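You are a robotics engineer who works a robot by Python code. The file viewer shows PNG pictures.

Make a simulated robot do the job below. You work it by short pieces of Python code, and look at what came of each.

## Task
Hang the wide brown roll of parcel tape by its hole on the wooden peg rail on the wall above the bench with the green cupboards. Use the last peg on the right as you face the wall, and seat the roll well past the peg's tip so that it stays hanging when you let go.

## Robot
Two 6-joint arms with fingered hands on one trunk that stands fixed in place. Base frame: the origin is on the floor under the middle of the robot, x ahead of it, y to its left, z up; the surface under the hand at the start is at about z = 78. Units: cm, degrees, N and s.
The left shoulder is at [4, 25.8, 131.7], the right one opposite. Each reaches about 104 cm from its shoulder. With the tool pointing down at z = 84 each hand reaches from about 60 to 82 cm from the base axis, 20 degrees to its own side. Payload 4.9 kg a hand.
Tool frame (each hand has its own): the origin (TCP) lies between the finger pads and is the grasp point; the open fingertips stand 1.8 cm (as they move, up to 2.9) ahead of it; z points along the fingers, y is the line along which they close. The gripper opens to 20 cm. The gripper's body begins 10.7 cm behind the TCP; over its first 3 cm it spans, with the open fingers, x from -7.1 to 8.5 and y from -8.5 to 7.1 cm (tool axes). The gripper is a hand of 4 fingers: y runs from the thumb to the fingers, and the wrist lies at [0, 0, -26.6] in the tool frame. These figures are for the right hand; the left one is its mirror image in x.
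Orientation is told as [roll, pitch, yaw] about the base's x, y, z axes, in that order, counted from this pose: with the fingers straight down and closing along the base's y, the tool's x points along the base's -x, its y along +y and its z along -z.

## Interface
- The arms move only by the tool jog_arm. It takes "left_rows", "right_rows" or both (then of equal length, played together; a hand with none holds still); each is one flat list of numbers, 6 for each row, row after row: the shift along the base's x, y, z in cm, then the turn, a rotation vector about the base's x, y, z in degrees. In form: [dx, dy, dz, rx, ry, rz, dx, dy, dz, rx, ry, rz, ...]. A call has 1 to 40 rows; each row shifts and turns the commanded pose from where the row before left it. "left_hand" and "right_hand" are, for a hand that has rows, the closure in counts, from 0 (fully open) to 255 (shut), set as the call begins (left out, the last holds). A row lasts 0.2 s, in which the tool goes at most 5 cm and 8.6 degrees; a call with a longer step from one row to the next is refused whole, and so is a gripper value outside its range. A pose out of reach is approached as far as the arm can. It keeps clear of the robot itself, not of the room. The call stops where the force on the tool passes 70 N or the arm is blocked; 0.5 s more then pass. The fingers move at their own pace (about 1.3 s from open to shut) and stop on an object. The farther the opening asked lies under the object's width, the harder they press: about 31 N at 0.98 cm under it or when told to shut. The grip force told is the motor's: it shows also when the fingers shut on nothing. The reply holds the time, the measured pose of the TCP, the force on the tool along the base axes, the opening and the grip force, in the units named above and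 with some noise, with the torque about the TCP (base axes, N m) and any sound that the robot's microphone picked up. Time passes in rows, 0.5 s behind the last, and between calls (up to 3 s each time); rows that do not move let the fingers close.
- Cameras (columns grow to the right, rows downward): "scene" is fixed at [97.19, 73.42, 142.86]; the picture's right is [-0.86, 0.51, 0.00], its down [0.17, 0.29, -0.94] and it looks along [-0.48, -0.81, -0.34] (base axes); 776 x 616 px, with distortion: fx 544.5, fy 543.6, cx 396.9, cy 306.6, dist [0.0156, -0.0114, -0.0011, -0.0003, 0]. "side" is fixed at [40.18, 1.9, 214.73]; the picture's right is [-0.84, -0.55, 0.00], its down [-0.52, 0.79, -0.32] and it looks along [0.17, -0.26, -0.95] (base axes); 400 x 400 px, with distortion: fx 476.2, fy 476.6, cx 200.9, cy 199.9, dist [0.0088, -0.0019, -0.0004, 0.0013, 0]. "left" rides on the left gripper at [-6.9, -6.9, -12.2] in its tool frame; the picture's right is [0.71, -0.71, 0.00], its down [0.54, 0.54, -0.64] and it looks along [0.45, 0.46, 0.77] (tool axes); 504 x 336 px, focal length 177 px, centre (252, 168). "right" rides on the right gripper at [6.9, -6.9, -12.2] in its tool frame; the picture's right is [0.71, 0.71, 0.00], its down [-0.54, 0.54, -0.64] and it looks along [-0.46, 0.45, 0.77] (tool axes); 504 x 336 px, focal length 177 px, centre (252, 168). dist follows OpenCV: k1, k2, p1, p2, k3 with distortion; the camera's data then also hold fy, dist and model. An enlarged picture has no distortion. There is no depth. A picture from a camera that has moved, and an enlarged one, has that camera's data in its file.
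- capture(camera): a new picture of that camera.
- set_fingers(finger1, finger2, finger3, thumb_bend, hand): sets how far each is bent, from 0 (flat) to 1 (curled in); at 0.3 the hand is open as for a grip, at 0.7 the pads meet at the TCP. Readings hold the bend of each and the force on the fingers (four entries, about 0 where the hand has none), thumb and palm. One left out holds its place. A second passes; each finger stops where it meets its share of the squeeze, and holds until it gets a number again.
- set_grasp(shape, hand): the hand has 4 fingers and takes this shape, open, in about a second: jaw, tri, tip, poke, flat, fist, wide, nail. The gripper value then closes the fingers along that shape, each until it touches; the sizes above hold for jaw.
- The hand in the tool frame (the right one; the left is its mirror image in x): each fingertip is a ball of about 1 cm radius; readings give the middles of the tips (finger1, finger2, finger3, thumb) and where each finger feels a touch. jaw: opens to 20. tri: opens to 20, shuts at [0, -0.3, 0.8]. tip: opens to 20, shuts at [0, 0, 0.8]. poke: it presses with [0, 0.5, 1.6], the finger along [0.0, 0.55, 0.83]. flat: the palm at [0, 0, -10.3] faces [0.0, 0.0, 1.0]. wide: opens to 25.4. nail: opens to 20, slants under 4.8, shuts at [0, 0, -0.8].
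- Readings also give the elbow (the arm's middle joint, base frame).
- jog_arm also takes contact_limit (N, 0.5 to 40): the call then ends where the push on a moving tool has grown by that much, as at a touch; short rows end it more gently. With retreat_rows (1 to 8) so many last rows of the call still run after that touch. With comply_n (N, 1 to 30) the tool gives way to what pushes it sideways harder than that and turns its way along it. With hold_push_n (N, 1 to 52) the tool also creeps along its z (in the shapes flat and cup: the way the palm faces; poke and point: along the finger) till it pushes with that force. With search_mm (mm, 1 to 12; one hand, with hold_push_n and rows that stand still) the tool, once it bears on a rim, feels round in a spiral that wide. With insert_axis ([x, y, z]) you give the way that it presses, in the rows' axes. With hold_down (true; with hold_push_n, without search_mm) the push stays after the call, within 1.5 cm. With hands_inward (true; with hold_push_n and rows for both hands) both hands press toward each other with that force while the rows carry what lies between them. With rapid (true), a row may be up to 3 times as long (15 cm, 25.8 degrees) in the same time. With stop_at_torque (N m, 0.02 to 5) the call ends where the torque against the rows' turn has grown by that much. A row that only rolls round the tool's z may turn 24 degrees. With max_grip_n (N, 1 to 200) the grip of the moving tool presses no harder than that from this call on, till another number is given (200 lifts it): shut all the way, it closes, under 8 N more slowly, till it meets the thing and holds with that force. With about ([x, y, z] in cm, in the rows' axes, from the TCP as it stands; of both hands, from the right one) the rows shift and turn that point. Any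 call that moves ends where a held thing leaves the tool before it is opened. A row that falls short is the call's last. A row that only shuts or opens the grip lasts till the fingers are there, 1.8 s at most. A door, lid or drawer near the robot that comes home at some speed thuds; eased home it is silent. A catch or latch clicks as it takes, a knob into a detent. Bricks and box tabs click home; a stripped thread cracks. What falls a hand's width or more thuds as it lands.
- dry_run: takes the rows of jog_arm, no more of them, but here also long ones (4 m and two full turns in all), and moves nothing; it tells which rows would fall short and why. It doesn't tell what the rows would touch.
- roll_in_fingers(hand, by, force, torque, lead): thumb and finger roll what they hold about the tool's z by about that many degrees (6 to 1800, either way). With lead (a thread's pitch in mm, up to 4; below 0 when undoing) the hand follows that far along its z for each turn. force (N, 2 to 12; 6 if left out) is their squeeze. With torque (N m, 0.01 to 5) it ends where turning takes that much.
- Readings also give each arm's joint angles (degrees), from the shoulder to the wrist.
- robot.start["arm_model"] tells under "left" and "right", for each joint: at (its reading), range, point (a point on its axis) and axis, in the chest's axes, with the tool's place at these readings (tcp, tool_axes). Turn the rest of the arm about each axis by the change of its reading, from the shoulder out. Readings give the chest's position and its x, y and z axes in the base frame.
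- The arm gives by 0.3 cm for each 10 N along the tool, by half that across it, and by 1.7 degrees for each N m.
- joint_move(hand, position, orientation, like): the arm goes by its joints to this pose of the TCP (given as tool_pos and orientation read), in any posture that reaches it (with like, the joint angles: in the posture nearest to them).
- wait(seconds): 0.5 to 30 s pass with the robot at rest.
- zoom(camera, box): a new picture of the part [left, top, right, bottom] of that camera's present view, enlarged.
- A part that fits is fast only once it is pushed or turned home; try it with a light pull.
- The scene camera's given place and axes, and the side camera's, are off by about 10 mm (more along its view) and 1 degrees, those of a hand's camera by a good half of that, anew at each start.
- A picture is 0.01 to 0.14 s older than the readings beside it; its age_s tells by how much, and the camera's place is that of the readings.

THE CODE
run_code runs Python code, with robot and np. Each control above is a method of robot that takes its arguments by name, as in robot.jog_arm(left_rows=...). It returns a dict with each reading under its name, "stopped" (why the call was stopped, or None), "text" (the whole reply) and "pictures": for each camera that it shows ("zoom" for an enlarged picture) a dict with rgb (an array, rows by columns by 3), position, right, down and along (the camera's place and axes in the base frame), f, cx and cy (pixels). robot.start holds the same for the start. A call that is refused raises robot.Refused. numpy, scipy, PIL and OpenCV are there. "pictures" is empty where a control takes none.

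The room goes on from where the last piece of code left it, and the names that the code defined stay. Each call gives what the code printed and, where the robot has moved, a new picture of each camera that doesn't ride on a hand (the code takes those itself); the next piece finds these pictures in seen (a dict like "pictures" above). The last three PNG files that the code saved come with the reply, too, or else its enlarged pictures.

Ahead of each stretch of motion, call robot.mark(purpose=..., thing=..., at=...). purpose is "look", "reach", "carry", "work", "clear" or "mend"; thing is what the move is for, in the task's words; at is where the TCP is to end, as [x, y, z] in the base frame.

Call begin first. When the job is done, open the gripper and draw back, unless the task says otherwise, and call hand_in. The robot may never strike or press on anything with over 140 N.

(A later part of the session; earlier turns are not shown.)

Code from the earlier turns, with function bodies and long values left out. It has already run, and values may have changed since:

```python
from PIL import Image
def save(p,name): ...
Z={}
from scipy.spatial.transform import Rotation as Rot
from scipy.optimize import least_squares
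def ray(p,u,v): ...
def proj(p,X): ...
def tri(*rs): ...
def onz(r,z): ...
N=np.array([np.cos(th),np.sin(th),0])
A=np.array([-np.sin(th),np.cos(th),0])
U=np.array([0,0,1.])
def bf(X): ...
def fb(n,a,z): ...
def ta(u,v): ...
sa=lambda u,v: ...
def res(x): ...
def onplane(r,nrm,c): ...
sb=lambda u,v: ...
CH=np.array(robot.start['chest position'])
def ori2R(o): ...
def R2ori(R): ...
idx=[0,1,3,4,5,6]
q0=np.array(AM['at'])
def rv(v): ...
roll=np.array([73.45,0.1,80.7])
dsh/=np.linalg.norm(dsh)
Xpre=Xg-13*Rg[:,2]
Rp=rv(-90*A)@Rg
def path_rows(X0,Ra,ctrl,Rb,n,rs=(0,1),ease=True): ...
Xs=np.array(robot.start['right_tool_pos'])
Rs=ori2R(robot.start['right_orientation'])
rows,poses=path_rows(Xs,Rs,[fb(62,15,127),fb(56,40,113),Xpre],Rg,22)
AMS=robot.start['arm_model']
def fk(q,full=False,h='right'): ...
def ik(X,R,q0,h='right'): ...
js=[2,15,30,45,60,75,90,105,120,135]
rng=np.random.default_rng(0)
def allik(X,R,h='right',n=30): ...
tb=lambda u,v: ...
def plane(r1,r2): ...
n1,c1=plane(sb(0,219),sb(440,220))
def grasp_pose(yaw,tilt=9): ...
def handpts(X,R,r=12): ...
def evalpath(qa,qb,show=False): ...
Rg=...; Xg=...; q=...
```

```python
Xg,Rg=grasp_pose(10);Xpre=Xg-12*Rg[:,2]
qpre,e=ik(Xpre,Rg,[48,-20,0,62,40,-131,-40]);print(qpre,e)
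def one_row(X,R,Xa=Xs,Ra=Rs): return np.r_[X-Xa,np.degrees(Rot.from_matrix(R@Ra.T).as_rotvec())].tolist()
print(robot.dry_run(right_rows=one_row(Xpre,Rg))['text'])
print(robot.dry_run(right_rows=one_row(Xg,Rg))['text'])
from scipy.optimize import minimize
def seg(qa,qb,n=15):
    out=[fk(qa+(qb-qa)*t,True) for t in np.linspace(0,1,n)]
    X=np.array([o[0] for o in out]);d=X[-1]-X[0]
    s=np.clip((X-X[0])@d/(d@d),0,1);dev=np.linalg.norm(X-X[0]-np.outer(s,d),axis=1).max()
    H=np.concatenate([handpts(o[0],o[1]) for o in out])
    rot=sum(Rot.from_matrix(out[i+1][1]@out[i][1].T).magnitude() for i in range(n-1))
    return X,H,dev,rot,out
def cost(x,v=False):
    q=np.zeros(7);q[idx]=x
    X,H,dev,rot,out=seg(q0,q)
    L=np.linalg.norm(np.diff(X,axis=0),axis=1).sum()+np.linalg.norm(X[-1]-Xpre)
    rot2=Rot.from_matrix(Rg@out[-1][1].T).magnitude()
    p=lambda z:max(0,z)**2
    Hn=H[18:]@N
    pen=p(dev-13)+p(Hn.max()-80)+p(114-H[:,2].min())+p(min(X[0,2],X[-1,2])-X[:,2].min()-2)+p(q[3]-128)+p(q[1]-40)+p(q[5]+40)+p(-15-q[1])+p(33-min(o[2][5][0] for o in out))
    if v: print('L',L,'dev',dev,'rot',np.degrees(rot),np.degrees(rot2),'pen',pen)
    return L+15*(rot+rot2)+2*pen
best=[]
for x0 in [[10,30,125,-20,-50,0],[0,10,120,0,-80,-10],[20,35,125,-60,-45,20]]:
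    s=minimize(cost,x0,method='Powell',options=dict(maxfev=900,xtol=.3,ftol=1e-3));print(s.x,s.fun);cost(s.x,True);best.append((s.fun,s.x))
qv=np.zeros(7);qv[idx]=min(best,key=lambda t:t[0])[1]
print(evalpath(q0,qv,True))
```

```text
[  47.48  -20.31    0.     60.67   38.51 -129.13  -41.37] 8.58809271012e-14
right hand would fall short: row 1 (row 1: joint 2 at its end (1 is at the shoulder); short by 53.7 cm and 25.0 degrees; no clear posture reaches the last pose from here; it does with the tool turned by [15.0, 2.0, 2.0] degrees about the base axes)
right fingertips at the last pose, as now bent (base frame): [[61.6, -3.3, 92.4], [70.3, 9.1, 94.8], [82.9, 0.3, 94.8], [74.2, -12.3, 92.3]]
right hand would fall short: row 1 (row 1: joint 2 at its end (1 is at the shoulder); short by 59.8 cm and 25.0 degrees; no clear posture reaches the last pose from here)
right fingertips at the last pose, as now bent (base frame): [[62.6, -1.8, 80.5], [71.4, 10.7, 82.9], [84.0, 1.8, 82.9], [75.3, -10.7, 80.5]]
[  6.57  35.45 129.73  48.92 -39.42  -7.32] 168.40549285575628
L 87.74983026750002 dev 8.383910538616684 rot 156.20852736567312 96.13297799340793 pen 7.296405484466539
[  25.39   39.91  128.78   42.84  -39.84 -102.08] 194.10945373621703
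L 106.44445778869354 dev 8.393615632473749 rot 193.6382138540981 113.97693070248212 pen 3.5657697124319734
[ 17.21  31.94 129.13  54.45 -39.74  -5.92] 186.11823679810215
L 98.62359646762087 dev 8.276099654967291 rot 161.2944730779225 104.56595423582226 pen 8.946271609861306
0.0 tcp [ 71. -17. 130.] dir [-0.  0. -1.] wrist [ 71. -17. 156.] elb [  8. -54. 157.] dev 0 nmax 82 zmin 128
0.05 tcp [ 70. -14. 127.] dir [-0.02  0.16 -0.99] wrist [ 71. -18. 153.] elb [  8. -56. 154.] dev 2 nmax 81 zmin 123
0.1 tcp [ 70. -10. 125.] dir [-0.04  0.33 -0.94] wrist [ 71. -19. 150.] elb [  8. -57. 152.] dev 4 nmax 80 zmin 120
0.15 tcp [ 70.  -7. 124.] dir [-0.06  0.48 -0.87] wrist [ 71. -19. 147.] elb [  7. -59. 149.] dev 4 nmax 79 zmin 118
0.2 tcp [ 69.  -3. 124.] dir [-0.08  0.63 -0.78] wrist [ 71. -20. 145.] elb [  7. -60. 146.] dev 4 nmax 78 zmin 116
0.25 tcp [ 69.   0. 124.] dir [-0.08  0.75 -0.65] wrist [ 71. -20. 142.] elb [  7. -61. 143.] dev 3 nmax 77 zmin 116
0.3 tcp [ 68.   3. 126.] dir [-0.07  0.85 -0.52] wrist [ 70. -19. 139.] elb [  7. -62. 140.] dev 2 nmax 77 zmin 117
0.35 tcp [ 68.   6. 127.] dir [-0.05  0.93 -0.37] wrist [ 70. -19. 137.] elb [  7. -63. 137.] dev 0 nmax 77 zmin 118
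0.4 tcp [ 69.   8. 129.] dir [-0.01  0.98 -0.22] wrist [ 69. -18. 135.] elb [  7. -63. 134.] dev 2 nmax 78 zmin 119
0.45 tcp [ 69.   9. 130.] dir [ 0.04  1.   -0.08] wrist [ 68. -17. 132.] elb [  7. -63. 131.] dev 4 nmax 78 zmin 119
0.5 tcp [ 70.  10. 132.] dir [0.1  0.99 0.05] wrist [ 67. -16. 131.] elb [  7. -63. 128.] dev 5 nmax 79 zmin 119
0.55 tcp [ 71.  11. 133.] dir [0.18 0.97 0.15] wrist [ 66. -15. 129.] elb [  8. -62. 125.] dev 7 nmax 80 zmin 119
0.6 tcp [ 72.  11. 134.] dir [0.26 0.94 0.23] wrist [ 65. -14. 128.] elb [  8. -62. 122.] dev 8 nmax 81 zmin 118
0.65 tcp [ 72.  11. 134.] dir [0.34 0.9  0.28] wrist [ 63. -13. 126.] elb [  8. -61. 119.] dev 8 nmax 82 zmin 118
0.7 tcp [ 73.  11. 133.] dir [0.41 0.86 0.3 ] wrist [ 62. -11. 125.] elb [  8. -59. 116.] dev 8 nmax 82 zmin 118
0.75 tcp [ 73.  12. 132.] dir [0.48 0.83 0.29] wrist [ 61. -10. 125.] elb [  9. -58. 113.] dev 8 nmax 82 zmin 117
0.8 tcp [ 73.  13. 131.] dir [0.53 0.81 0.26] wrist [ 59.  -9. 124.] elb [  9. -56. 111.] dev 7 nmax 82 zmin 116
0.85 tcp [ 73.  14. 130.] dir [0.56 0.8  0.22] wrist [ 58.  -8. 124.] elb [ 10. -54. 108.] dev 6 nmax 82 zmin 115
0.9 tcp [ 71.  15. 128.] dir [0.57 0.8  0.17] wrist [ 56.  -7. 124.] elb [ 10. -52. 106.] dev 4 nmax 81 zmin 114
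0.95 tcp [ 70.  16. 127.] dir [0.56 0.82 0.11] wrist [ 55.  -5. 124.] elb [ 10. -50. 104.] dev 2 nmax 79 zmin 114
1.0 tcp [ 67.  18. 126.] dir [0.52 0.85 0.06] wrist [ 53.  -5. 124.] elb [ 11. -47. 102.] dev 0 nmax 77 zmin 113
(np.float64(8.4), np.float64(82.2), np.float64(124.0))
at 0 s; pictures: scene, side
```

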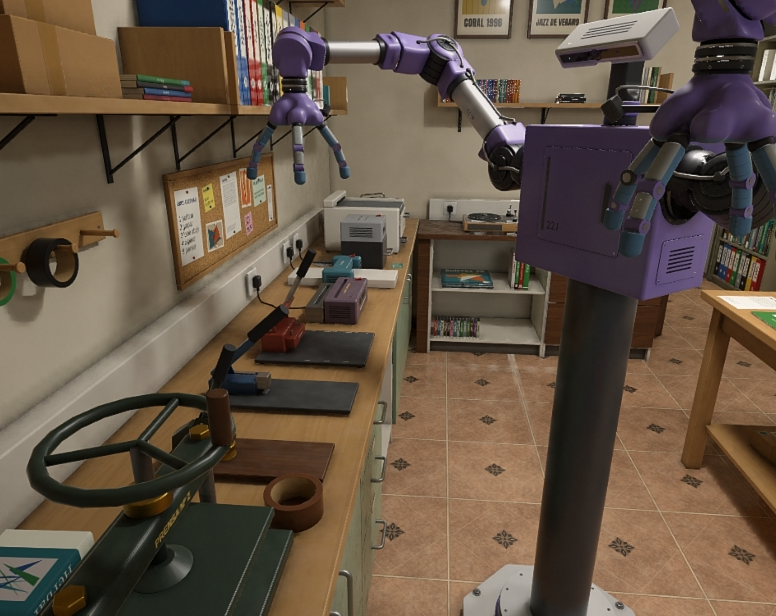

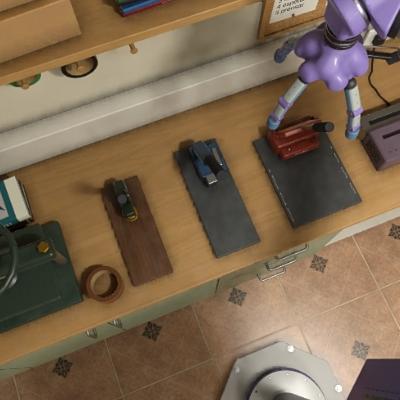

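```python
def dr(X,R,Xa=None,Ra=None):
    t=robot.dry_run(right_rows=one_row(X,R,Xs if Xa is None else Xa,Rs if Ra is None else Ra))['text'].split('\n')[0]
    return t[t.find('degrees;')+8:] if 'degrees;' in t else t
Xv,Rv=fk(qv)
print('via',dr(Xv,Rv))
for X in [(66,-24,84),(73,-26,84),(73,-15,84),(73,-10,84),(73,-5,84),(70,-24,100),(70,-15,100),(70,-10,100),(70,-5,100)]:
    R=ori2R([0,0,10]);X=np.array(X,float)
    q,e=ik(X,R,qpre);print(X,q.round(0),round(e,1),evalpath(q0,q)[0],dr(X,R))
for X in [(70,0,130),(80,0,130),(90,0,130),(90,-10,130),(90,5,130),(95,0,110),(95,-10,110),(70,-5,130),(70,-15,130)]:
    R=ori2R([0,-90,10]);X=np.array(X,float)
    q,e=ik(X,R,qv);print(X,q.round(0),round(e,1),evalpath(q0,q)[0],dr(X,R))
```

```text
via  another posture of the arm reaches the last pose)
[ 66. -24.  84.] [  33.   -2.    0.   74.   49. -136.  -48.] 0.0 37.7  another posture of the arm reaches the last pose)
[ 73. -26.  84.] [  46.    0.    0.   52.   42. -122.  -58.] 0.0 43.3  another posture of the arm reaches the last pose)
[ 73. -15.  84.] [  48.   -9.    0.   49.   34. -119.  -53.] 0.0 44.3  another posture of the arm reaches the last pose)
[ 73. -10.  84.] [  49.  -13.    0.   44.   30. -116.  -52.] 0.0 45.5  another posture of the arm reaches the last pose)
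[73. -5. 84.] [  53.  -17.    0.   38.   26. -112.  -50.] 0.0 47.1  another posture of the arm reaches the last pose)
[ 70. -24. 100.] [  48.   -2.    0.   71.   73. -164.  -25.] 1.3 38.4  no clear posture reaches the last pose from here; it does with the tool turned by [-15.0, -3.0, 0.0] degrees about the base axes)
[ 70. -15. 100.] [  49.  -12.    0.   69.   66. -164.  -21.] 0.5 38.9  no clear posture reaches the last pose from here; it does with the tool turned by [12.0, -9.0, 0.0] degrees about the base axes)
[ 70. -10. 100.] [  50.  -16.    0.   67.   60. -161.  -21.] 0.0 39.9  another posture of the arm reaches the last pose)
[ 70.  -5. 100.] [  52.  -21.    0.   62.   51. -154.  -24.] 0.0 41.4  no clear posture reaches the last pose from here; it does with the tool turned by [15.0, 3.0, 0.0] degrees about the base axes)
[ 70.   0. 130.] [  24.  -23.    0.  117.   33.  -69. -100.] 10.2 15.8  no clear posture reaches the last pose from here)
[ 80.   0. 130.] [ 34. -23.   0.  99.  21. -55. -99.] 6.5 18.9  no clear posture reaches the last pose from here; it does with the tool turned by [0.0, 0.0, 30.0] degrees about the base axes)
[ 90.   0. 130.] [ 45. -23.   0.  78.   3. -41. -89.] 2.0 23.1  no clear posture reaches the last pose from here; it does with the tool turned by [-4.0, 21.0, 21.0] degrees about the base axes)
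[ 90. -10. 130.] [ 43. -15.   0.  86.  12. -46. -89.] 0.0 20.6  another posture of the arm reaches the last pose)
[ 90.   5. 130.] [ 49. -23.   0.  72.   6. -38. -93.] 4.9 25.7  no clear posture reaches the last pose from here; it does with the tool turned by [-4.0, 21.0, 21.0] degrees about the base axes)
[ 95.   0. 110.] [ 42. -20.   0.  55. -22.  -9. -78.] 0.0 25.6  no clear posture reaches the last pose from here; it does with the tool turned by [-2.0, 10.0, 11.0] degrees about the base axes)
[ 95. -10. 110.] [  39.  -11.    0.   63.   18.  -15. -109.] 0.0 23.6  another posture of the arm reaches the last pose)
[ 70.  -5. 130.] [ 22. -23.   0. 121.  29. -69. -98.] 6.8 14.0  no clear posture reaches the last pose from here; it does with the tool turned by [0.0, 0.0, 30.0] degrees about the base axes)
[ 70. -15. 130.] [ 19. -23.   0. 127.  21. -69. -94.] 0.0 11.0  no clear posture reaches the last pose from here; it does with the tool turned by [-2.0, 10.0, 11.0] degrees about the base axes)
at 0 s; pictures: scene, side
```

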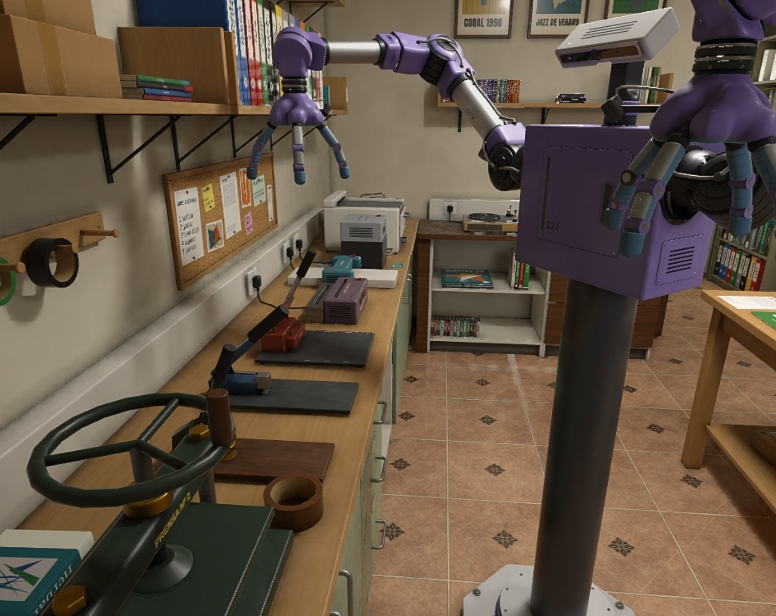

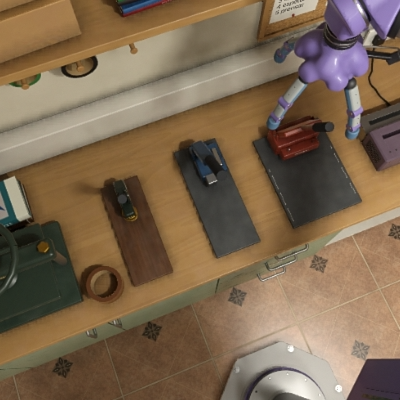

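```python
for j1,j4 in [(45,55),(55,40),(62,30)]:
    out=[]
    for j2 in [-16,-17,-18,-19,-20,-21]:
        q=np.array([j1,j2,0,j4,20,-80,-50.]);X,R=fk(q)
        out.append((j2,'ok' if 'another' in dr(X,R) else 'no'))
    print(j1,j4,out)
for tilt in [8,10,12,14]:
  for az in [55,75,90,105]:
    d=np.array([np.cos(np.radians(az)),np.sin(np.radians(az)),0])
    R=rv(tilt*np.cross(d,U))@ori2R([0,0,10]);X=roll-1.9*R[:,2]
    q,e=ik(X,R,qpre);X2=X-12*R[:,2];q2,e2=ik(X2,R,qpre)
    print(tilt,az,q.round(1),round(e,1),'another' in dr(X,R),q2.round(1),round(e2,1),'another' in dr(X2,R))
```

```text
45 55 [(-16, 'ok'), (-17, 'ok'), (-18, 'no'), (-19, 'no'), (-20, 'no'), (-21, 'no')]
55 40 [(-16, 'ok'), (-17, 'ok'), (-18, 'ok'), (-19, 'ok'), (-20, 'no'), (-21, 'no')]
62 30 [(-16, 'ok'), (-17, 'ok'), (-18, 'ok'), (-19, 'ok'), (-20, 'ok'), (-21, 'ok')]
8 55 [  48.8  -19.1    0.    41.4   25.1 -103.4  -53.6] 0.0 False [  48.6  -20.5    0.    58.8   37.9 -129.1  -41. ] 0.0 False
8 75 [  52.3  -18.     0.    35.7   28.3 -103.1  -53.6] 0.0 True [  52.   -18.8    0.    53.4   41.8 -129.1  -40.2] 0.0 True
8 90 [  56.2  -17.3    0.    28.9   29.8 -101.7  -53.9] 0.0 True [  55.3  -17.8    0.    47.8   43.6 -128.2  -40.1] 0.0 True
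8 105 [ 63.6 -16.8   0.   15.7  29.8 -96.2 -55.9] 0.0 True [  59.4  -17.1    0.    40.6   44.  -126.3  -40.7] 0.0 True
10 55 [  46.6  -18.8    0.    45.    26.2 -103.4  -54.5] 0.0 False [  46.4  -20.1    0.    62.5   39.1 -129.1  -41.8] 0.0 False
10 75 [  50.6  -17.4    0.    38.5   30.2 -103.5  -54.4] 0.0 True [  50.4  -17.9    0.    56.1   44.1 -129.4  -40.5] 0.0 True
10 90 [  55.1  -16.6    0.    30.8   32.1 -102.2  -54.6] 0.0 True [  54.4  -16.7    0.    49.3   46.2 -128.6  -40.4] 0.0 True
10 105 [ 63.8 -16.    0.   15.3  32.1 -96.  -57. ] 0.0 True [  59.4  -15.9    0.    40.5   46.6 -126.2  -41.2] 0.0 True
12 55 [  44.6  -18.5    0.    48.2   27.2 -103.1  -55.6] 0.0 False [  44.3  -19.6    0.    65.8   40.2 -128.9  -42.6] 0.0 False
12 75 [  49.2  -16.9    0.    41.    32.1 -103.6  -55.1] 0.0 True [  49.   -17.     0.    58.5   46.3 -129.6  -40.9] 0.0 True
12 90 [  54.2  -16.     0.    32.4   34.4 -102.6  -55.4] 0.0 True [  53.7  -15.6    0.    50.6   48.8 -128.8  -40.7] 0.0 True
12 105 [ 64.4 -15.3   0.   14.1  34.3 -95.3 -58.4] 0.0 True [  59.5  -14.8    0.    40.2   49.1 -126.   -41.8] 0.0 True
14 55 [  42.8  -18.2    0.    51.    28.3 -102.6  -56.7] 0.0 False [  42.4  -19.1    0.    68.9   41.4 -128.4  -43.5] 0.0 False
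14 75 [  47.8  -16.3    0.    43.2   34.1 -103.6  -56. ] 0.0 True [  47.7  -16.     0.    60.6   48.6 -129.6  -41.4] 0.0 True
14 90 [  53.4  -15.3    0.    33.8   36.7 -102.8  -56.1] 0.0 True [  52.9  -14.5    0.    51.8   51.4 -128.8  -41.1] 0.0 True
14 105 [ 66.6 -14.5   0.    9.7  36.2 -92.7 -60.9] 0.0 True [  59.7  -13.6    0.    39.7   51.6 -125.7  -42.5] 0.0 True
at 0 s; pictures: scene, side
```

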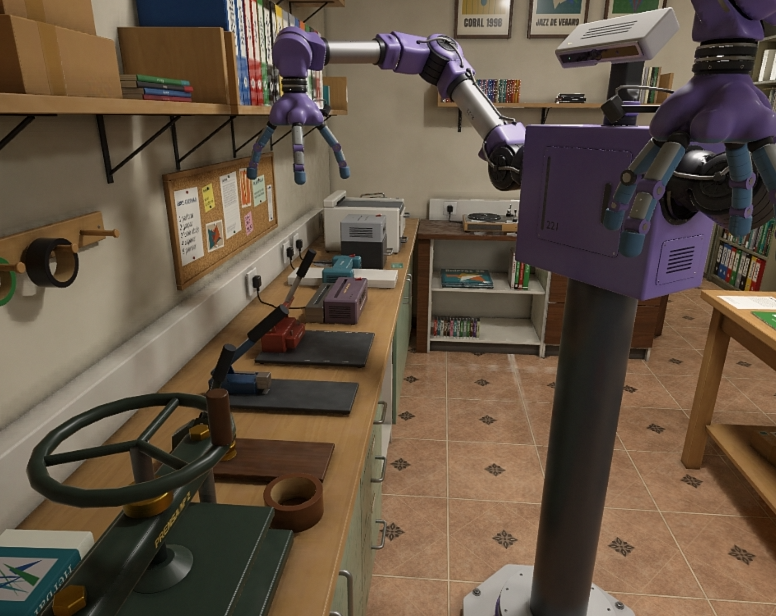

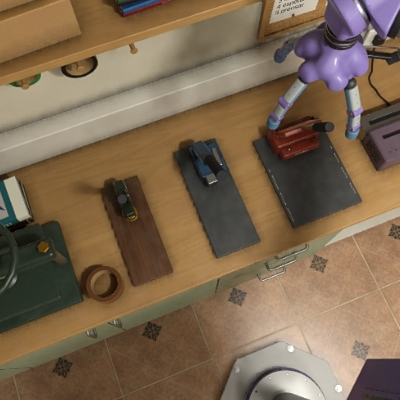

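```python
az=np.radians(82);dl=np.array([np.cos(az),np.sin(az),0])
Rg=rv(11*np.cross(dl,U))@ori2R([0,0,10]);Xg=roll-1.9*Rg[:,2];Xpre=Xg-12*Rg[:,2]
qpre,e=ik(Xpre,Rg,qpre);print(qpre,e,Xpre,dr(Xpre,Rg),dr(Xg,Rg))
def cost(x,v=False):
    q=np.zeros(7);q[idx]=x
    X,H,dev,rot,out=seg(q0,q)
    L=np.linalg.norm(np.diff(X,axis=0),axis=1).sum()+np.linalg.norm(X[-1]-Xpre)
    rot2=Rot.from_matrix(Rg@out[-1][1].T).magnitude()
    p=lambda z:max(0,z)**2
    Hh=H[36:];dsh=np.hypot(np.maximum(0,86.5-Hh@N),np.maximum(0,142-Hh[:,2])).min()
    pen=p(dev-12)+p(8-dsh)+p(110-H[:,2].min())+p(min(X[0,2],X[-1,2])-X[:,2].min()-2.5)+p(q[3]-132)+p(q[1]-30)+p(q[5]+50)+p(-5-q[1])+p(35-min(o[2][5][0] for o in out))
    if v: print('L',L,'dev',dev,'rot',np.degrees(rot),np.degrees(rot2),'pen',pen,'shelf',dsh)
    return L+15*(rot+rot2)+2*pen
best=[]
for x0 in [[5,25,128,40,-55,-20],[0,10,125,30,-70,-20],[-5,20,125,20,-50,-20]]:
    s=minimize(cost,x0,method='Nelder-Mead',options=dict(maxfev=900,initial_simplex=np.r_[[x0],np.array(x0)+10*np.eye(6)]));print(s.x,s.fun);cost(s.x,True);best.append((s.fun,s.x))
qv=np.zeros(7);qv[idx]=min(best,key=lambda t:t[0])[1]
print(evalpath(q0,qv,True))
Xv,Rv=fk(qv);print(Xv,R2ori(Rv),dr(Xv,Rv))
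rows,poses=path_rows(Xv,Rv,[Xpre-16*Rg[:,2]-2*N,Xpre],Rg,16,rs=(0,.9))
q=qv
for X,R in poses:
    q,e=ik(X,R,q);H=handpts(X,R,10);print(bf(X).round(0),q.round(0),round(e,2),'lever',np.linalg.norm(H-fb(74.2,28.5,103),axis=1).min().round(0),'blue',np.linalg.norm(H-fb(71.5,2.9,101),axis=1).min().round(0))
print(np.linalg.norm(rows[:,:3],axis=1).max(),np.linalg.norm(rows[:,3:],axis=1).max())
```

```text
[  51.62  -16.77    0.     54.14   46.5  -129.32  -40.52] 4.1144917958038803e-14 [73.08 -2.53 94.34]  another posture of the arm reaches the last pose)  another posture of the arm reaches the last pose)
[  3.32  30.06 132.11  37.88 -49.96 -41.88] 149.18100785442942
L 84.67111900181493 dev 9.041419413877804 rot 163.0816252387747 82.74967187234294 pen 0.07570288352653565 shelf 9.590873626754496
[  3.33  30.05 132.12  37.89 -49.96 -41.77] 149.18698522236548
L 84.67891727287841 dev 9.035983370780317 rot 163.05210758568913 82.77958198173349 pen 0.07474105955263147 shelf 9.581555718248548
[  3.29  30.04 132.14  37.73 -49.97 -41.8 ] 149.18281228271266
L 84.65382773420205 dev 9.020861147656527 rot 163.07843461487488 82.78599628043557 pen 0.08091352926602245 shelf 9.61557206809771
0.0 tcp [ 71. -17. 130.] dir [-0.  0. -1.] wrist [ 71. -17. 156.] elb [  8. -54. 157.] dev 0 nmax 82 zmin 128
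0.05 tcp [ 71. -14. 127.] dir [-0.01  0.16 -0.99] wrist [ 71. -18. 153.] elb [  8. -56. 154.] dev 2 nmax 82 zmin 123
0.1 tcp [ 71. -11. 125.] dir [-0.03  0.32 -0.95] wrist [ 71. -19. 150.] elb [  8. -57. 151.] dev 3 nmax 80 zmin 120
0.15 tcp [ 70.  -7. 123.] dir [-0.04  0.47 -0.88] wrist [ 71. -19. 147.] elb [  8. -59. 148.] dev 4 nmax 79 zmin 117
0.2 tcp [ 70.  -3. 123.] dir [-0.05  0.62 -0.79] wrist [ 71. -20. 143.] elb [  7. -60. 145.] dev 3 nmax 79 zmin 116
0.25 tcp [ 70.   0. 123.] dir [-0.05  0.74 -0.67] wrist [ 71. -19. 140.] elb [  7. -62. 142.] dev 2 nmax 79 zmin 114
0.3 tcp [ 69.   3. 123.] dir [-0.03  0.85 -0.53] wrist [ 70. -19. 138.] elb [  7. -62. 139.] dev 1 nmax 80 zmin 114
0.35 tcp [ 69.   6. 125.] dir [-0.    0.92 -0.39] wrist [ 69. -18. 135.] elb [  7. -63. 136.] dev 1 nmax 80 zmin 114
0.4 tcp [ 70.   8. 126.] dir [ 0.04  0.97 -0.24] wrist [ 69. -18. 133.] elb [  7. -63. 133.] dev 3 nmax 81 zmin 115
0.45 tcp [ 70.  10. 128.] dir [ 0.1   0.99 -0.1 ] wrist [ 67. -17. 130.] elb [  7. -63. 129.] dev 5 nmax 81 zmin 116
0.5 tcp [ 71.  11. 129.] dir [0.17 0.99 0.02] wrist [ 66. -16. 128.] elb [  7. -63. 126.] dev 7 nmax 82 zmin 117
0.55 tcp [ 71.  11. 130.] dir [0.25 0.96 0.12] wrist [ 65. -14. 127.] elb [  7. -62. 123.] dev 8 nmax 83 zmin 117
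0.6 tcp [ 72.  11. 130.] dir [0.33 0.92 0.19] wrist [ 64. -13. 125.] elb [  8. -61. 120.] dev 9 nmax 84 zmin 117
0.65 tcp [ 73.  11. 130.] dir [0.42 0.88 0.24] wrist [ 62. -12. 124.] elb [  8. -60. 116.] dev 9 nmax 85 zmin 116
0.7 tcp [ 74.  11. 130.] dir [0.5  0.83 0.25] wrist [ 61. -11. 123.] elb [  8. -58. 114.] dev 9 nmax 85 zmin 115
0.75 tcp [ 74.  12. 129.] dir [0.57 0.79 0.24] wrist [ 59.  -9. 122.] elb [  8. -57. 111.] dev 8 nmax 85 zmin 114
0.8 tcp [ 74.  12. 127.] dir [0.62 0.76 0.2 ] wrist [ 57.  -8. 122.] elb [  8. -55. 108.] dev 7 nmax 84 zmin 113
0.85 tcp [ 73.  13. 126.] dir [0.66 0.74 0.14] wrist [ 56.  -7. 122.] elb [  8. -52. 106.] dev 6 nmax 83 zmin 112
0.9 tcp [ 72.  14. 124.] dir [0.67 0.74 0.08] wrist [ 54.  -6. 122.] elb [  9. -50. 103.] dev 4 nmax 82 zmin 111
0.95 tcp [ 70.  15. 122.] dir [0.67 0.74 0.01] wrist [ 53.  -5. 122.] elb [  9. -47. 101.] dev 2 nmax 80 zmin 110
1.0 tcp [ 68.  17. 121.] dir [ 0.64  0.77 -0.06] wrist [ 51.  -4. 122.] elb [  9. -45. 100.] dev 0 nmax 77 zmin 110
(np.float64(9.1), np.float64(84.8), np.float64(120.9))
[ 65.2  -25.36 120.86] [ 81.55 -66.42 -66.97]  another posture of the arm reaches the last pose)
[ 68.  17. 121.] [  3.  30.   0. 132.  38. -50. -42.] 0.0 lever 15.0 blue 12.0
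[ 68.  17. 120.] [  5.  26.   0. 132.  40. -54. -45.] 0.0 lever 14.0 blue 12.0
[ 67.  19. 120.] [  6.  20.   0. 131.  42. -60. -49.] 0.0 lever 14.0 blue 13.0
[ 67.  20. 119.] [  9.  14.   0. 130.  44. -69. -51.] 0.0 lever 14.0 blue 13.0
[ 66.  22. 117.] [ 12.   7.   0. 129.  46. -80. -53.] 0.0 lever 14.0 blue 14.0
[ 65.  24. 116.] [ 16.  -0.   0. 126.  47. -93. -52.] 0.0 lever 13.0 blue 15.0
[ 65.  27. 114.] [  21.   -6.    0.  122.   48. -106.  -50.] 0.0 lever 10.0 blue 17.0
[ 64.  29. 112.] [  26.  -11.    0.  116.   49. -118.  -46.] 0.0 lever 8.0 blue 18.0
[ 63.  31. 110.] [  32.  -14.    0.  108.   51. -128.  -42.] 0.0 lever 6.0 blue 19.0
[ 63.  33. 108.] [  36.  -16.    0.   99.   53. -136.  -37.] 0.0 lever 5.0 blue 21.0
[ 62.  35. 106.] [  41.  -16.    0.   89.   56. -142.  -33.] 0.0 lever 5.0 blue 22.0
[ 62.  36. 103.] [  45.  -17.    0.   79.   57. -144.  -31.] 0.0 lever 7.0 blue 23.0
[ 61.  38. 101.] [  48.  -17.    0.   70.   56. -143.  -31.] 0.0 lever 9.0 blue 24.0
[61. 39. 99.] [  51.  -17.    0.   62.   54. -140.  -33.] 0.0 lever 9.0 blue 24.0
[61. 39. 97.] [  52.  -17.    0.   57.   51. -136.  -36.] 0.0 lever 8.0 blue 24.0
[61. 40. 95.] [  52.  -17.    0.   55.   48. -132.  -39.] 0.0 lever 7.0 blue 24.0
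[61. 40. 94.] [  52.  -17.    0.   54.   47. -129.  -41.] 0.0 lever 7.0 blue 24.0
3.0791882488474864 9.46308828106475
at 0 s; pictures: scene, side
```

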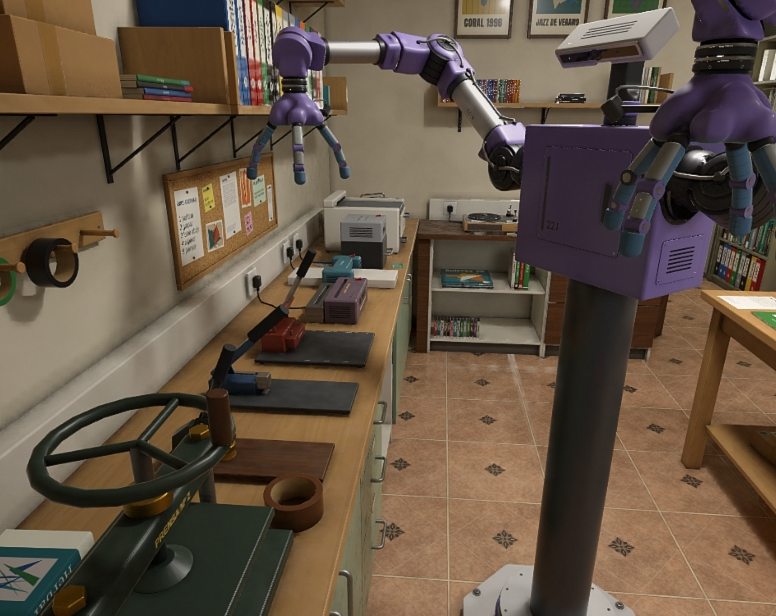

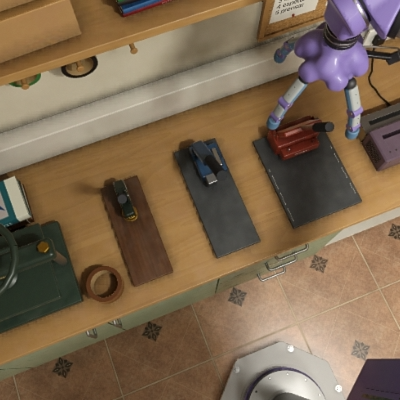

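```python
robot.mark(purpose='reach',thing='wide brown roll of parcel tape',at=[round(float(v),1) for v in Xv])
r=robot.joint_move(hand='right',position=Xv.tolist(),orientation=R2ori(Rv).tolist(),like=qv.tolist())
def show(r):
    print('stopped',r['stopped'],'t',r['time_s'])
    for k in r:
        if k.startswith('right_'): print(k,r[k])
    extra=[l for l in r['text'].split('\n') if not l.startswith(('left_','right_','chest','time_s'))]
    print(extra)
show(r)
rv1=r
Z['h1']=robot.capture(camera='right')['pictures']['right']
Image.fromarray(Z['h1']['rgb']).resize((1008,672),Image.LANCZOS).save('h1.png')
```

```text
Traceback (most recent call last):
  File "code12", line 3, in <module>
    r=robot.joint_move(hand='right',position=Xv.tolist(),orientation=R2ori(Rv).tolist(),like=qv.tolist())
Refused: it found no way there; nothing moved
at 0 s; pictures: scene, side
```

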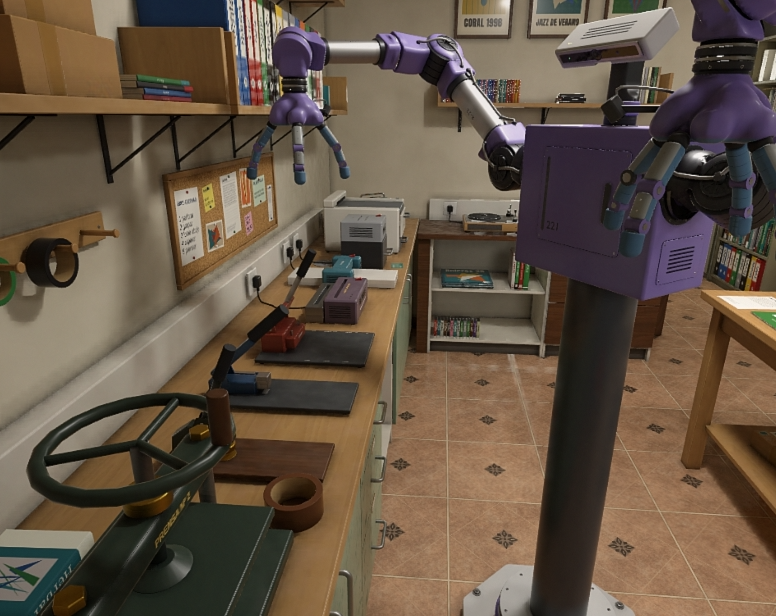

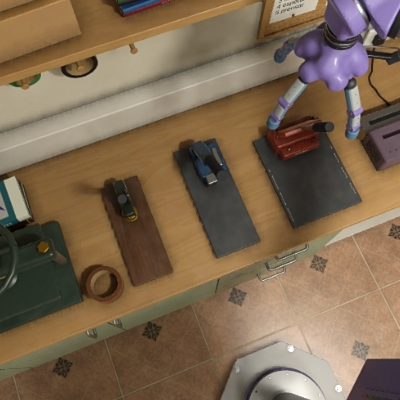

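```python
def report(qa,qb):
    X,H,dev,rot,out=seg(qa,qb,25)
    Hh=H[27:];dsh=np.hypot(np.maximum(0,86.5-Hh@N),np.maximum(0,142-Hh[:,2])).min()
    return dict(dev=round(dev,1),shelf=round(dsh,1),zmin=round(H[:,2].min(),1),sink=round(min(X[0,2],X[-1,2])-X[:,2].min(),1),rot=round(np.degrees(rot)),end=bf(X[-1]).round(0),dir=bf(out[-1][1][:,2]))
cands=[[3,30,0,124,38,-50,-42],[0,15,0,124,40,-60,-42],[-3,20,0,122,45,-45,0],[0,10,0,126,55,-55,-10],[5,30,0,128,60,-40,0],[8,40,0,126,55,-30,0],[3,30,0,126,60,-50,3]]
for c in cands:
    c=np.array(c,float);X,R=fk(c);print(c,report(q0,c),dr(X,R),R2ori(R))
```

```text
[  3.  30.   0. 124.  38. -50. -42.] {'dev': np.float64(11.7), 'shelf': np.float64(5.7), 'zmin': np.float64(102.5), 'sink': np.float64(0.0), 'rot': 166, 'end': array([ 73.,  15., 113.]), 'dir': array([ 0.68,  0.71, -0.18])}  another posture of the arm reaches the last pose) [ 66.56 -62.75 -57.39]
[  0.  15.   0. 124.  40. -60. -42.] {'dev': np.float64(13.2), 'shelf': np.float64(7.5), 'zmin': np.float64(96.5), 'sink': np.float64(0.0), 'rot': 175, 'end': array([ 68.,  18., 106.]), 'dir': array([ 0.61,  0.72, -0.32])}  another posture of the arm reaches the last pose) [ 61.19 -49.09 -52.61]
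[ -3.  20.   0. 122.  45. -45.   0.] {'dev': np.float64(11.5), 'shelf': np.float64(10.1), 'zmin': np.float64(94.5), 'sink': np.float64(0.0), 'rot': 169, 'end': array([ 68.,  18., 107.]), 'dir': array([ 0.58,  0.79, -0.19])}  another posture of the arm reaches the last pose) [ 78.8   -1.88 -71.06]
[  0.  10.   0. 126.  55. -55. -10.] {'dev': np.float64(12.4), 'shelf': np.float64(8.4), 'zmin': np.float64(99.6), 'sink': np.float64(0.1), 'rot': 177, 'end': array([ 63.,  24., 112.]), 'dir': array([ 0.46,  0.88, -0.13])} every row is in reach [ 82.33  -1.76 -62.18]
[  5.  30.   0. 128.  60. -40.   0.] {'dev': np.float64(10.1), 'shelf': np.float64(4.8), 'zmin': np.float64(111.0), 'sink': np.float64(0.0), 'rot': 165, 'end': array([ 65.,  20., 123.]), 'dir': array([0.44, 0.9 , 0.05])}  another posture of the arm reaches the last pose) [ 92.9   -1.37 -61.14]
[  8.  40.   0. 126.  55. -30.   0.] {'dev': np.float64(8.1), 'shelf': np.float64(3.4), 'zmin': np.float64(116.0), 'sink': np.float64(3.1), 'rot': 157, 'end': array([ 69.,  18., 128.]), 'dir': array([0.48, 0.86, 0.14])}  another posture of the arm reaches the last pose) [ 98.2   -9.83 -65.53]
[  3.  30.   0. 126.  60. -50.   3.] {'dev': np.float64(12.9), 'shelf': np.float64(4.9), 'zmin': np.float64(103.0), 'sink': np.float64(0.0), 'rot': 168, 'end': array([ 66.,  19., 115.]), 'dir': array([ 0.46,  0.88, -0.16])}  another posture of the arm reaches the last pose) [ 81.    -1.55 -62.17]
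at 0 s; pictures: scene, side
```

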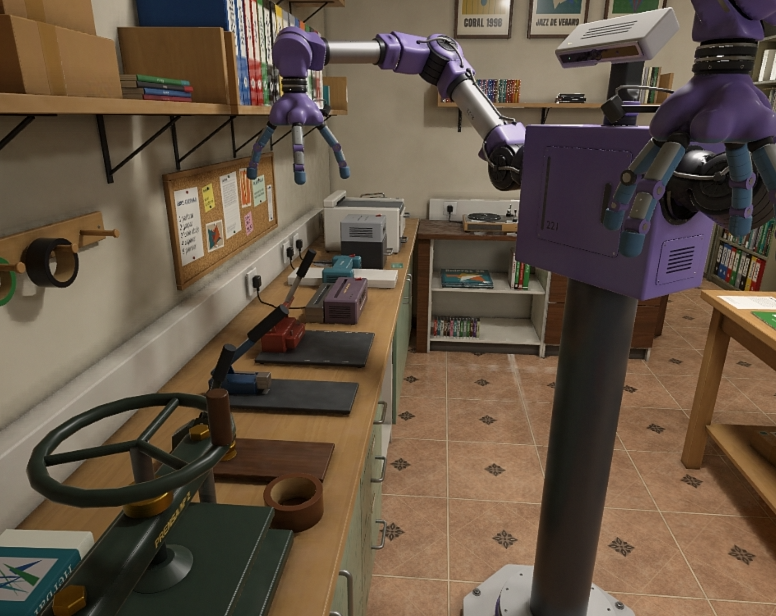

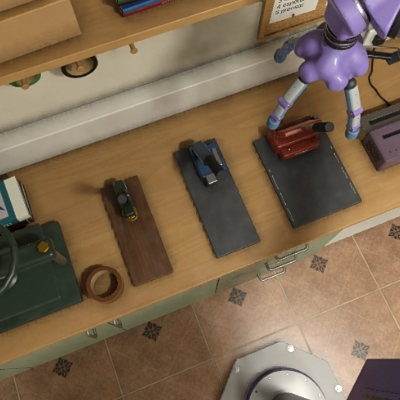

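```python
def poses2rows(poses):
    return np.array([np.r_[poses[i+1][0]-poses[i][0],np.degrees(Rot.from_matrix(poses[i+1][1]@poses[i][1].T).as_rotvec())] for i in range(len(poses)-1)])
for n1 in [20,21,22,23,24,26,28]:
    p1=[(Xs,Rs)]+[fk(q0+(qv-q0)*t) for t in np.linspace(0,1,n1+1)[1:]]
    _,p2=path_rows(Xv,Rv,[Xpre-16*Rg[:,2]-2*N,Xpre],Rg,40-n1,rs=(0,1),ease=False)
    rows=poses2rows(p1+p2[1:])
    print(n1,np.linalg.norm(rows[:,:3],axis=1).max().round(1),np.linalg.norm(rows[:,3:],axis=1).max().round(1),robot.dry_run(right_rows=rows.ravel().tolist())['text'].split('\n')[0])
r=robot.dry_run(right_rows=rows.ravel().tolist());print({k:v for k,v in r.items() if k!='pictures'})
```

```text
20 4.4 13.8 right hand would fall short: row 29, 30, 31, 32, 33, 34, 35, 36, 37, 38, 39, 40 (row 29: the arm would meet the robot's body; short by 1.4 cm and 4.0 degrees; another posture of the arm reaches the last pose)
21 4.2 13.2 right hand would fall short: row 29, 30, 31, 32, 33, 34, 35, 36, 37, 38, 39, 40 (row 29: the arm would meet the robot's body; short by 0.4 cm and 1.0 degrees; another posture of the arm reaches the last pose)
22 4.0 12.6 right hand would fall short: row 30, 31, 32, 33, 34, 35, 36, 37, 38, 39, 40 (row 30: the arm would meet the robot's body; short by 1.3 cm and 4.0 degrees; another posture of the arm reaches the last pose)
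23 3.9 12.0 right hand would fall short: row 31, 32, 33, 34, 35, 36, 37, 38, 39, 40 (row 31: the arm would meet the robot's body; short by 2.2 cm and 6.0 degrees; another posture of the arm reaches the last pose)
24 3.7 11.5 right hand would fall short: row 31, 32, 33, 34, 35, 36, 37, 38, 39, 40 (row 31: the arm would meet the robot's body; short by 1.2 cm and 3.0 degrees; another posture of the arm reaches the last pose)
26 3.4 10.7 right hand would fall short: row 32, 33, 34, 35, 36, 37, 38, 39, 40 (row 32: the arm would meet the robot's body; short by 0.8 cm and 2.0 degrees; another posture of the arm reaches the last pose)
28 3.2 9.9 right hand would fall short: row 34, 35, 36, 37, 38, 39, 40 (row 34: the arm would meet the robot's body; short by 3.2 cm and 9.0 degrees; another posture of the arm reaches the last pose)
{'stopped': None, 'text': "right hand would fall short: row 34, 35, 36, 37, 38, 39, 40 (row 34: the arm would meet the robot's body; short by 3.2 cm and 9.0 degrees; another posture of the arm reaches the last pose)\nright fingertips at the last pose, as now bent (base frame): [[62.3, -4.1, 92.8], [71.2, 8.2, 95.5], [83.8, -0.5, 94.1], [75.0, -13.0, 91.5]]", 'right hand would fall short': "row 34, 35, 36, 37, 38, 39, 40 (row 34: the arm would meet the robot's body; short by 3.2 cm and 9.0 degrees; another posture of the arm reaches the last pose)", 'right fingertips at the last pose, as now bent (base frame)': [[62.3, -4.1, 92.8], [71.2, 8.2, 95.5], [83.8, -0.5, 94.1], [75.0, -13.0, 91.5]]}
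at 0 s; pictures: scene, side
```

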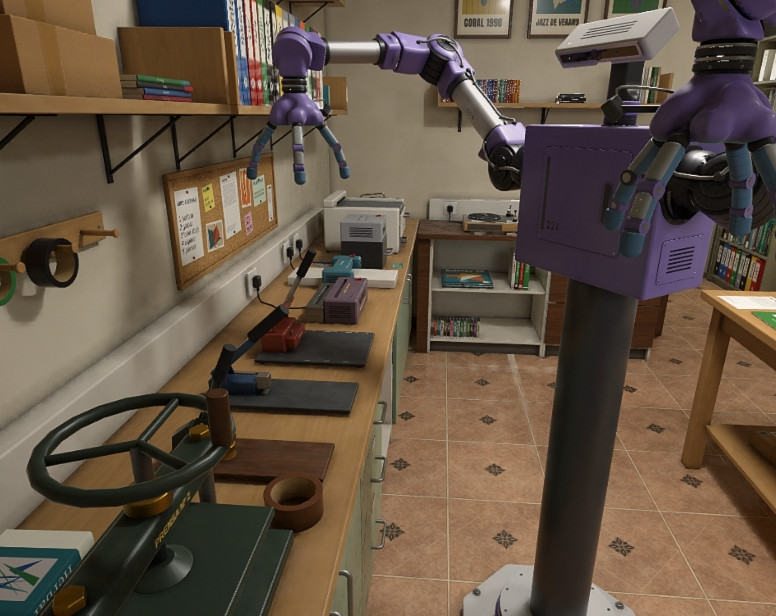

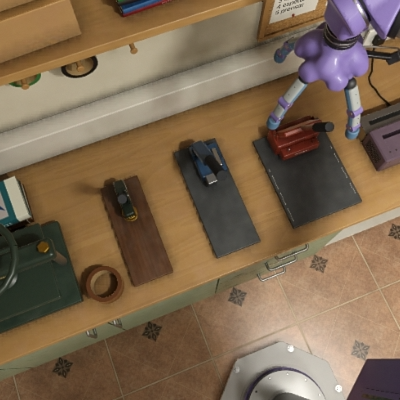

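```python
for j1,j4 in [(10,120),(20,112),(30,100),(40,80),(48,60)]:
    lo=None
    for j2 in range(-2,-22,-2):
        q=np.array([j1,j2,0,j4,20,-60,-50.]);X,R=fk(q)
        t=dr(X,R)
        if 'another' in t or 'every' in t: lo=j2
        else: break
    print(j1,j4,lo)
```

```text
10 120 -8
20 112 -8
30 100 -12
40 80 -16
48 60 -18
at 0 s; pictures: scene, side
```

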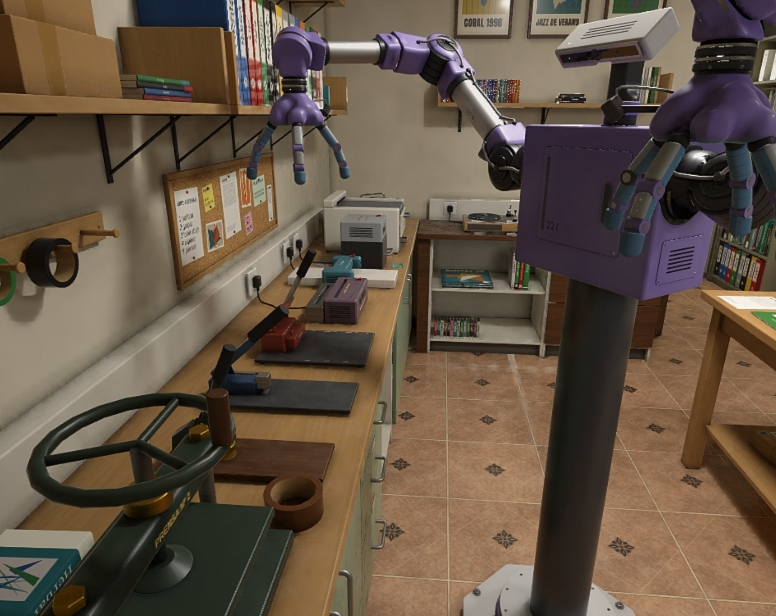

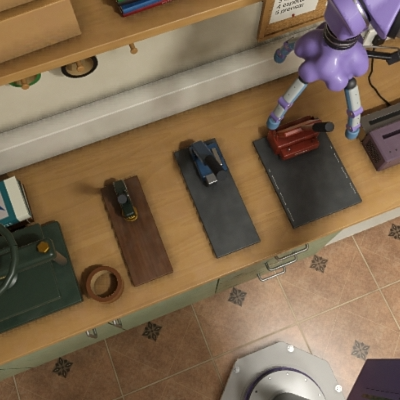

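```python
from scipy.special import comb
def fkv(Q):
    AM=AMS['right'];n=len(Q);R=np.tile(np.eye(3),(n,1,1));t=np.zeros((n,3));W=None
    for i in idx:
        p=np.array(AM['point'][i]);ax=np.array(AM['axis'][i]);ax=ax/np.linalg.norm(ax)
        if i==5: W=R@p+t+CH
        Ri=Rot.from_rotvec(np.outer(np.radians(Q[:,i]-AM['at'][i]),ax)).as_matrix()
        t=t+np.einsum('nij,nj->ni',R,p-Ri@p);R=R@Ri
    return R@np.array(AM['tcp'])+t+CH,R@np.array(AM['tool_axes']).T,W
def hand_spheres(rt=8):
    S=[]
    for d in [(1,0),(-1,0),(0,1),(0,-1)]:
        for r,z,rad in [(rt,1.6,1.1),(rt+.3,-2,1.4),(7.5,-6,1.4),(5.5,-11,2.2)]: S.append([d[0]*r,d[1]*r,z,rad])
    S+=[[6.9,-6.9,-12.5,2.5],[0,0,-15,5.5],[0,0,-21,4.5],[0,0,-27,7]]
    return np.array(S)
B3=np.stack([N,A,U])
CAPS=[((74.2,28.5,102),(77,28.5,82),1.6),((71.5,2.9,100),(84,3,86),1.6),((71.1,-26.1,106),(72,-18,88),1.6),
      ((70,51.3,97.5),(70,80,97.5),3.2),((70.5,51,80),(70.5,51,100),1.8),((60.5,66.1,107),(60.5,66.1,114),1.6),((70.7,65.1,107.5),(70.7,65.1,107.4),11)]
def clear(X,R,S):
    P=(X[:,None,:]+np.einsum('nij,kj->nki',R,S[:,:3]))@B3.T
    out=[np.hypot(np.maximum(0,86.5-P[...,0]),np.maximum(0,142-P[...,2]))-S[:,3]]
    for a,b,r in CAPS:
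        a=np.array(a);b=np.array(b);s=np.clip((P-a)@(b-a)/((b-a)@(b-a)),0,1)
        out.append(np.linalg.norm(P-a-s[...,None]*(b-a),axis=-1)-r-S[:,3])
    return np.array(out).min(2)   # obstacle x time
j2min=lambda j1: np.interp(j1,[0,10,20,30,40,45,48,55,62],[-7,-8,-9,-12.5,-16,-17.3,-18,-19.5,-21])
def bez(C,s):
    m=len(C)-1;return sum(comb(m,i)*np.outer(s**i*(1-s)**(m-i),C[i]) for i in range(m+1))
SS=hand_spheres(8.5);ss=np.linspace(0,1,50)
def mk(x): 
    C=np.zeros((6,7));C[0]=q0;C[5]=qpre;C[1:5][:,idx]=x.reshape(4,6);return C
def cst(x,v=False):
    Q=bez(mk(x),ss);X,R,W=fkv(Q);dX=np.diff(X,axis=0)
    w=Rot.from_matrix(R[1:]@R[:-1].transpose(0,2,1)).as_rotvec()
    c=clear(X,R,SS);p=lambda z:(np.maximum(0,z)**2).sum()
    marg=np.array([8,6,8,8,6,6,6,6])[:,None]
    pen=p(marg-c)+p(j2min(Q[:,0])+2-Q[:,1])+p(Q[:,3]-130)+p(np.abs(Q[:,5])-145)+p(36-W[:,0])
    E=49*((dX**2).sum()+(15*w**2).sum()*15)/100+49**3*(np.diff(dX,axis=0)**2).sum()/3000+49*(np.diff(Q,axis=0)**2).sum()/6000
    d=dX[-1]/np.linalg.norm(dX[-1])
    if v: print('L',np.linalg.norm(dX,axis=1).sum(),'rot',np.degrees(np.linalg.norm(w,axis=1).sum()),'pen',pen,'clear',c.min(1),'enddir',bf(d))
    return E+pen+30*(1-d@Rg[:,2])
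x0=np.array([q0+(qv-q0)*.5,qv+[0,15,0,10,0,20,20],qv+[5,-25,0,10,10,-40,0],qpre+[-10,5,0,30,5,-15,5]])[:,idx].ravel()
s=minimize(cst,x0,method='BFGS',options=dict(maxiter=300));cst(s.x,True)
Qd=bez(mk(s.x),np.linspace(0,1,600));Xd,Rd,Wd=fkv(Qd)
cc=clear(Xd,Rd,SS)
for i in range(0,600,24): print(bf(Xd[i]).round(0),bf(Rd[i][:,2]),Qd[i].round(0),cc[:,i].min().round(1))
```

```text
L 70.65933171745023 rot 204.89035088703244 pen 42.37721638864827 clear [ 7.73  5.35  7.83 11.13  1.57  2.86 20.09 10.  ] enddir [ 0.04  0.65 -0.75]
[ 71. -17. 130.] [-0.  0. -1.] [ -2. 132.   0.  93. -81. 105.  79.] 8.4
[ 71. -14. 129.] [ 0.02  0.13 -0.99] [ -1. 131.   0.  94. -73.  96.  79.] 8.7
[ 71. -10. 128.] [ 0.03  0.26 -0.97] [ -2. 130.   0.  95. -65.  88.  79.] 8.7
[ 72.  -6. 127.] [ 0.03  0.39 -0.92] [ -3. 128.   0.  96. -57.  80.  80.] 8.7
[ 72.  -3. 126.] [ 0.02  0.52 -0.85] [ -5. 126.   0.  97. -48.  72.  79.] 8.2
[ 72.   0. 125.] [ 0.    0.65 -0.76] [ -7. 123.   0.  99. -40.  64.  77.] 7.8
[ 72.   3. 124.] [-0.    0.76 -0.64] [ -9. 119.   0. 100. -31.  56.  72.] 7.8
[ 71.   5. 123.] [ 0.01  0.86 -0.51] [-10. 113.   0. 103. -22.  49.  65.] 9.3
[ 71.   7. 122.] [ 0.04  0.93 -0.37] [-12. 107.   0. 106. -13.  41.  57.] 11.9
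[ 71.   9. 121.] [ 0.11  0.97 -0.23] [-13.  99.   0. 109.  -4.  33.  46.] 11.0
[ 70.  10. 120.] [ 0.2   0.97 -0.11] [-13.  91.   0. 113.   5.  24.  35.] 10.2
[ 70.  11. 119.] [ 0.3   0.95 -0.03] [-13.  82.   0. 117.  13.  14.  23.] 8.6
[ 70.  11. 118.] [0.4  0.92 0.01] [-12.  72.   0. 121.  21.   4.  11.] 7.9
[ 69.  12. 117.] [0.48 0.88 0.01] [-11.  63.   0. 125.  29.  -8.  -1.] 8.1
[ 68.  14. 116.] [ 0.53  0.85 -0.03] [ -8.  52.   0. 128.  36. -20. -11.] 8.0
[ 67.  15. 115.] [ 0.55  0.83 -0.09] [ -5.  42.   0. 130.  43. -34. -20.] 8.1
[ 66.  17. 114.] [ 0.54  0.82 -0.18] [ -2.  33.   0. 130.  49. -48. -26.] 8.7
[ 64.  19. 113.] [ 0.49  0.83 -0.27] [  2.  23.   0. 130.  54. -63. -30.] 9.9
[ 63.  22. 111.] [ 0.43  0.82 -0.38] [  7.  15.   0. 127.  58. -78. -32.] 9.6
[ 62.  24. 109.] [ 0.34  0.8  -0.49] [ 12.   7.   0. 123.  61. -93. -32.] 8.2
[ 62.  27. 107.] [ 0.24  0.76 -0.61] [  18.    0.    0.  117.   63. -107.  -30.] 6.6
[ 61.  30. 104.] [ 0.15  0.68 -0.72] [  24.   -5.    0.  108.   64. -120.  -27.] 5.4
[ 61.  32. 102.] [ 0.06  0.56 -0.82] [  31.  -10.    0.   97.   63. -129.  -25.] 6.0
[61. 35. 99.] [-0.01  0.43 -0.9 ] [  38.  -13.    0.   85.   60. -135.  -25.] 5.9
[61. 37. 97.] [-0.06  0.28 -0.96] [  45.  -15.    0.   70.   54. -135.  -30.] 4.5
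at 0 s; pictures: none, as the robot has not moved
```

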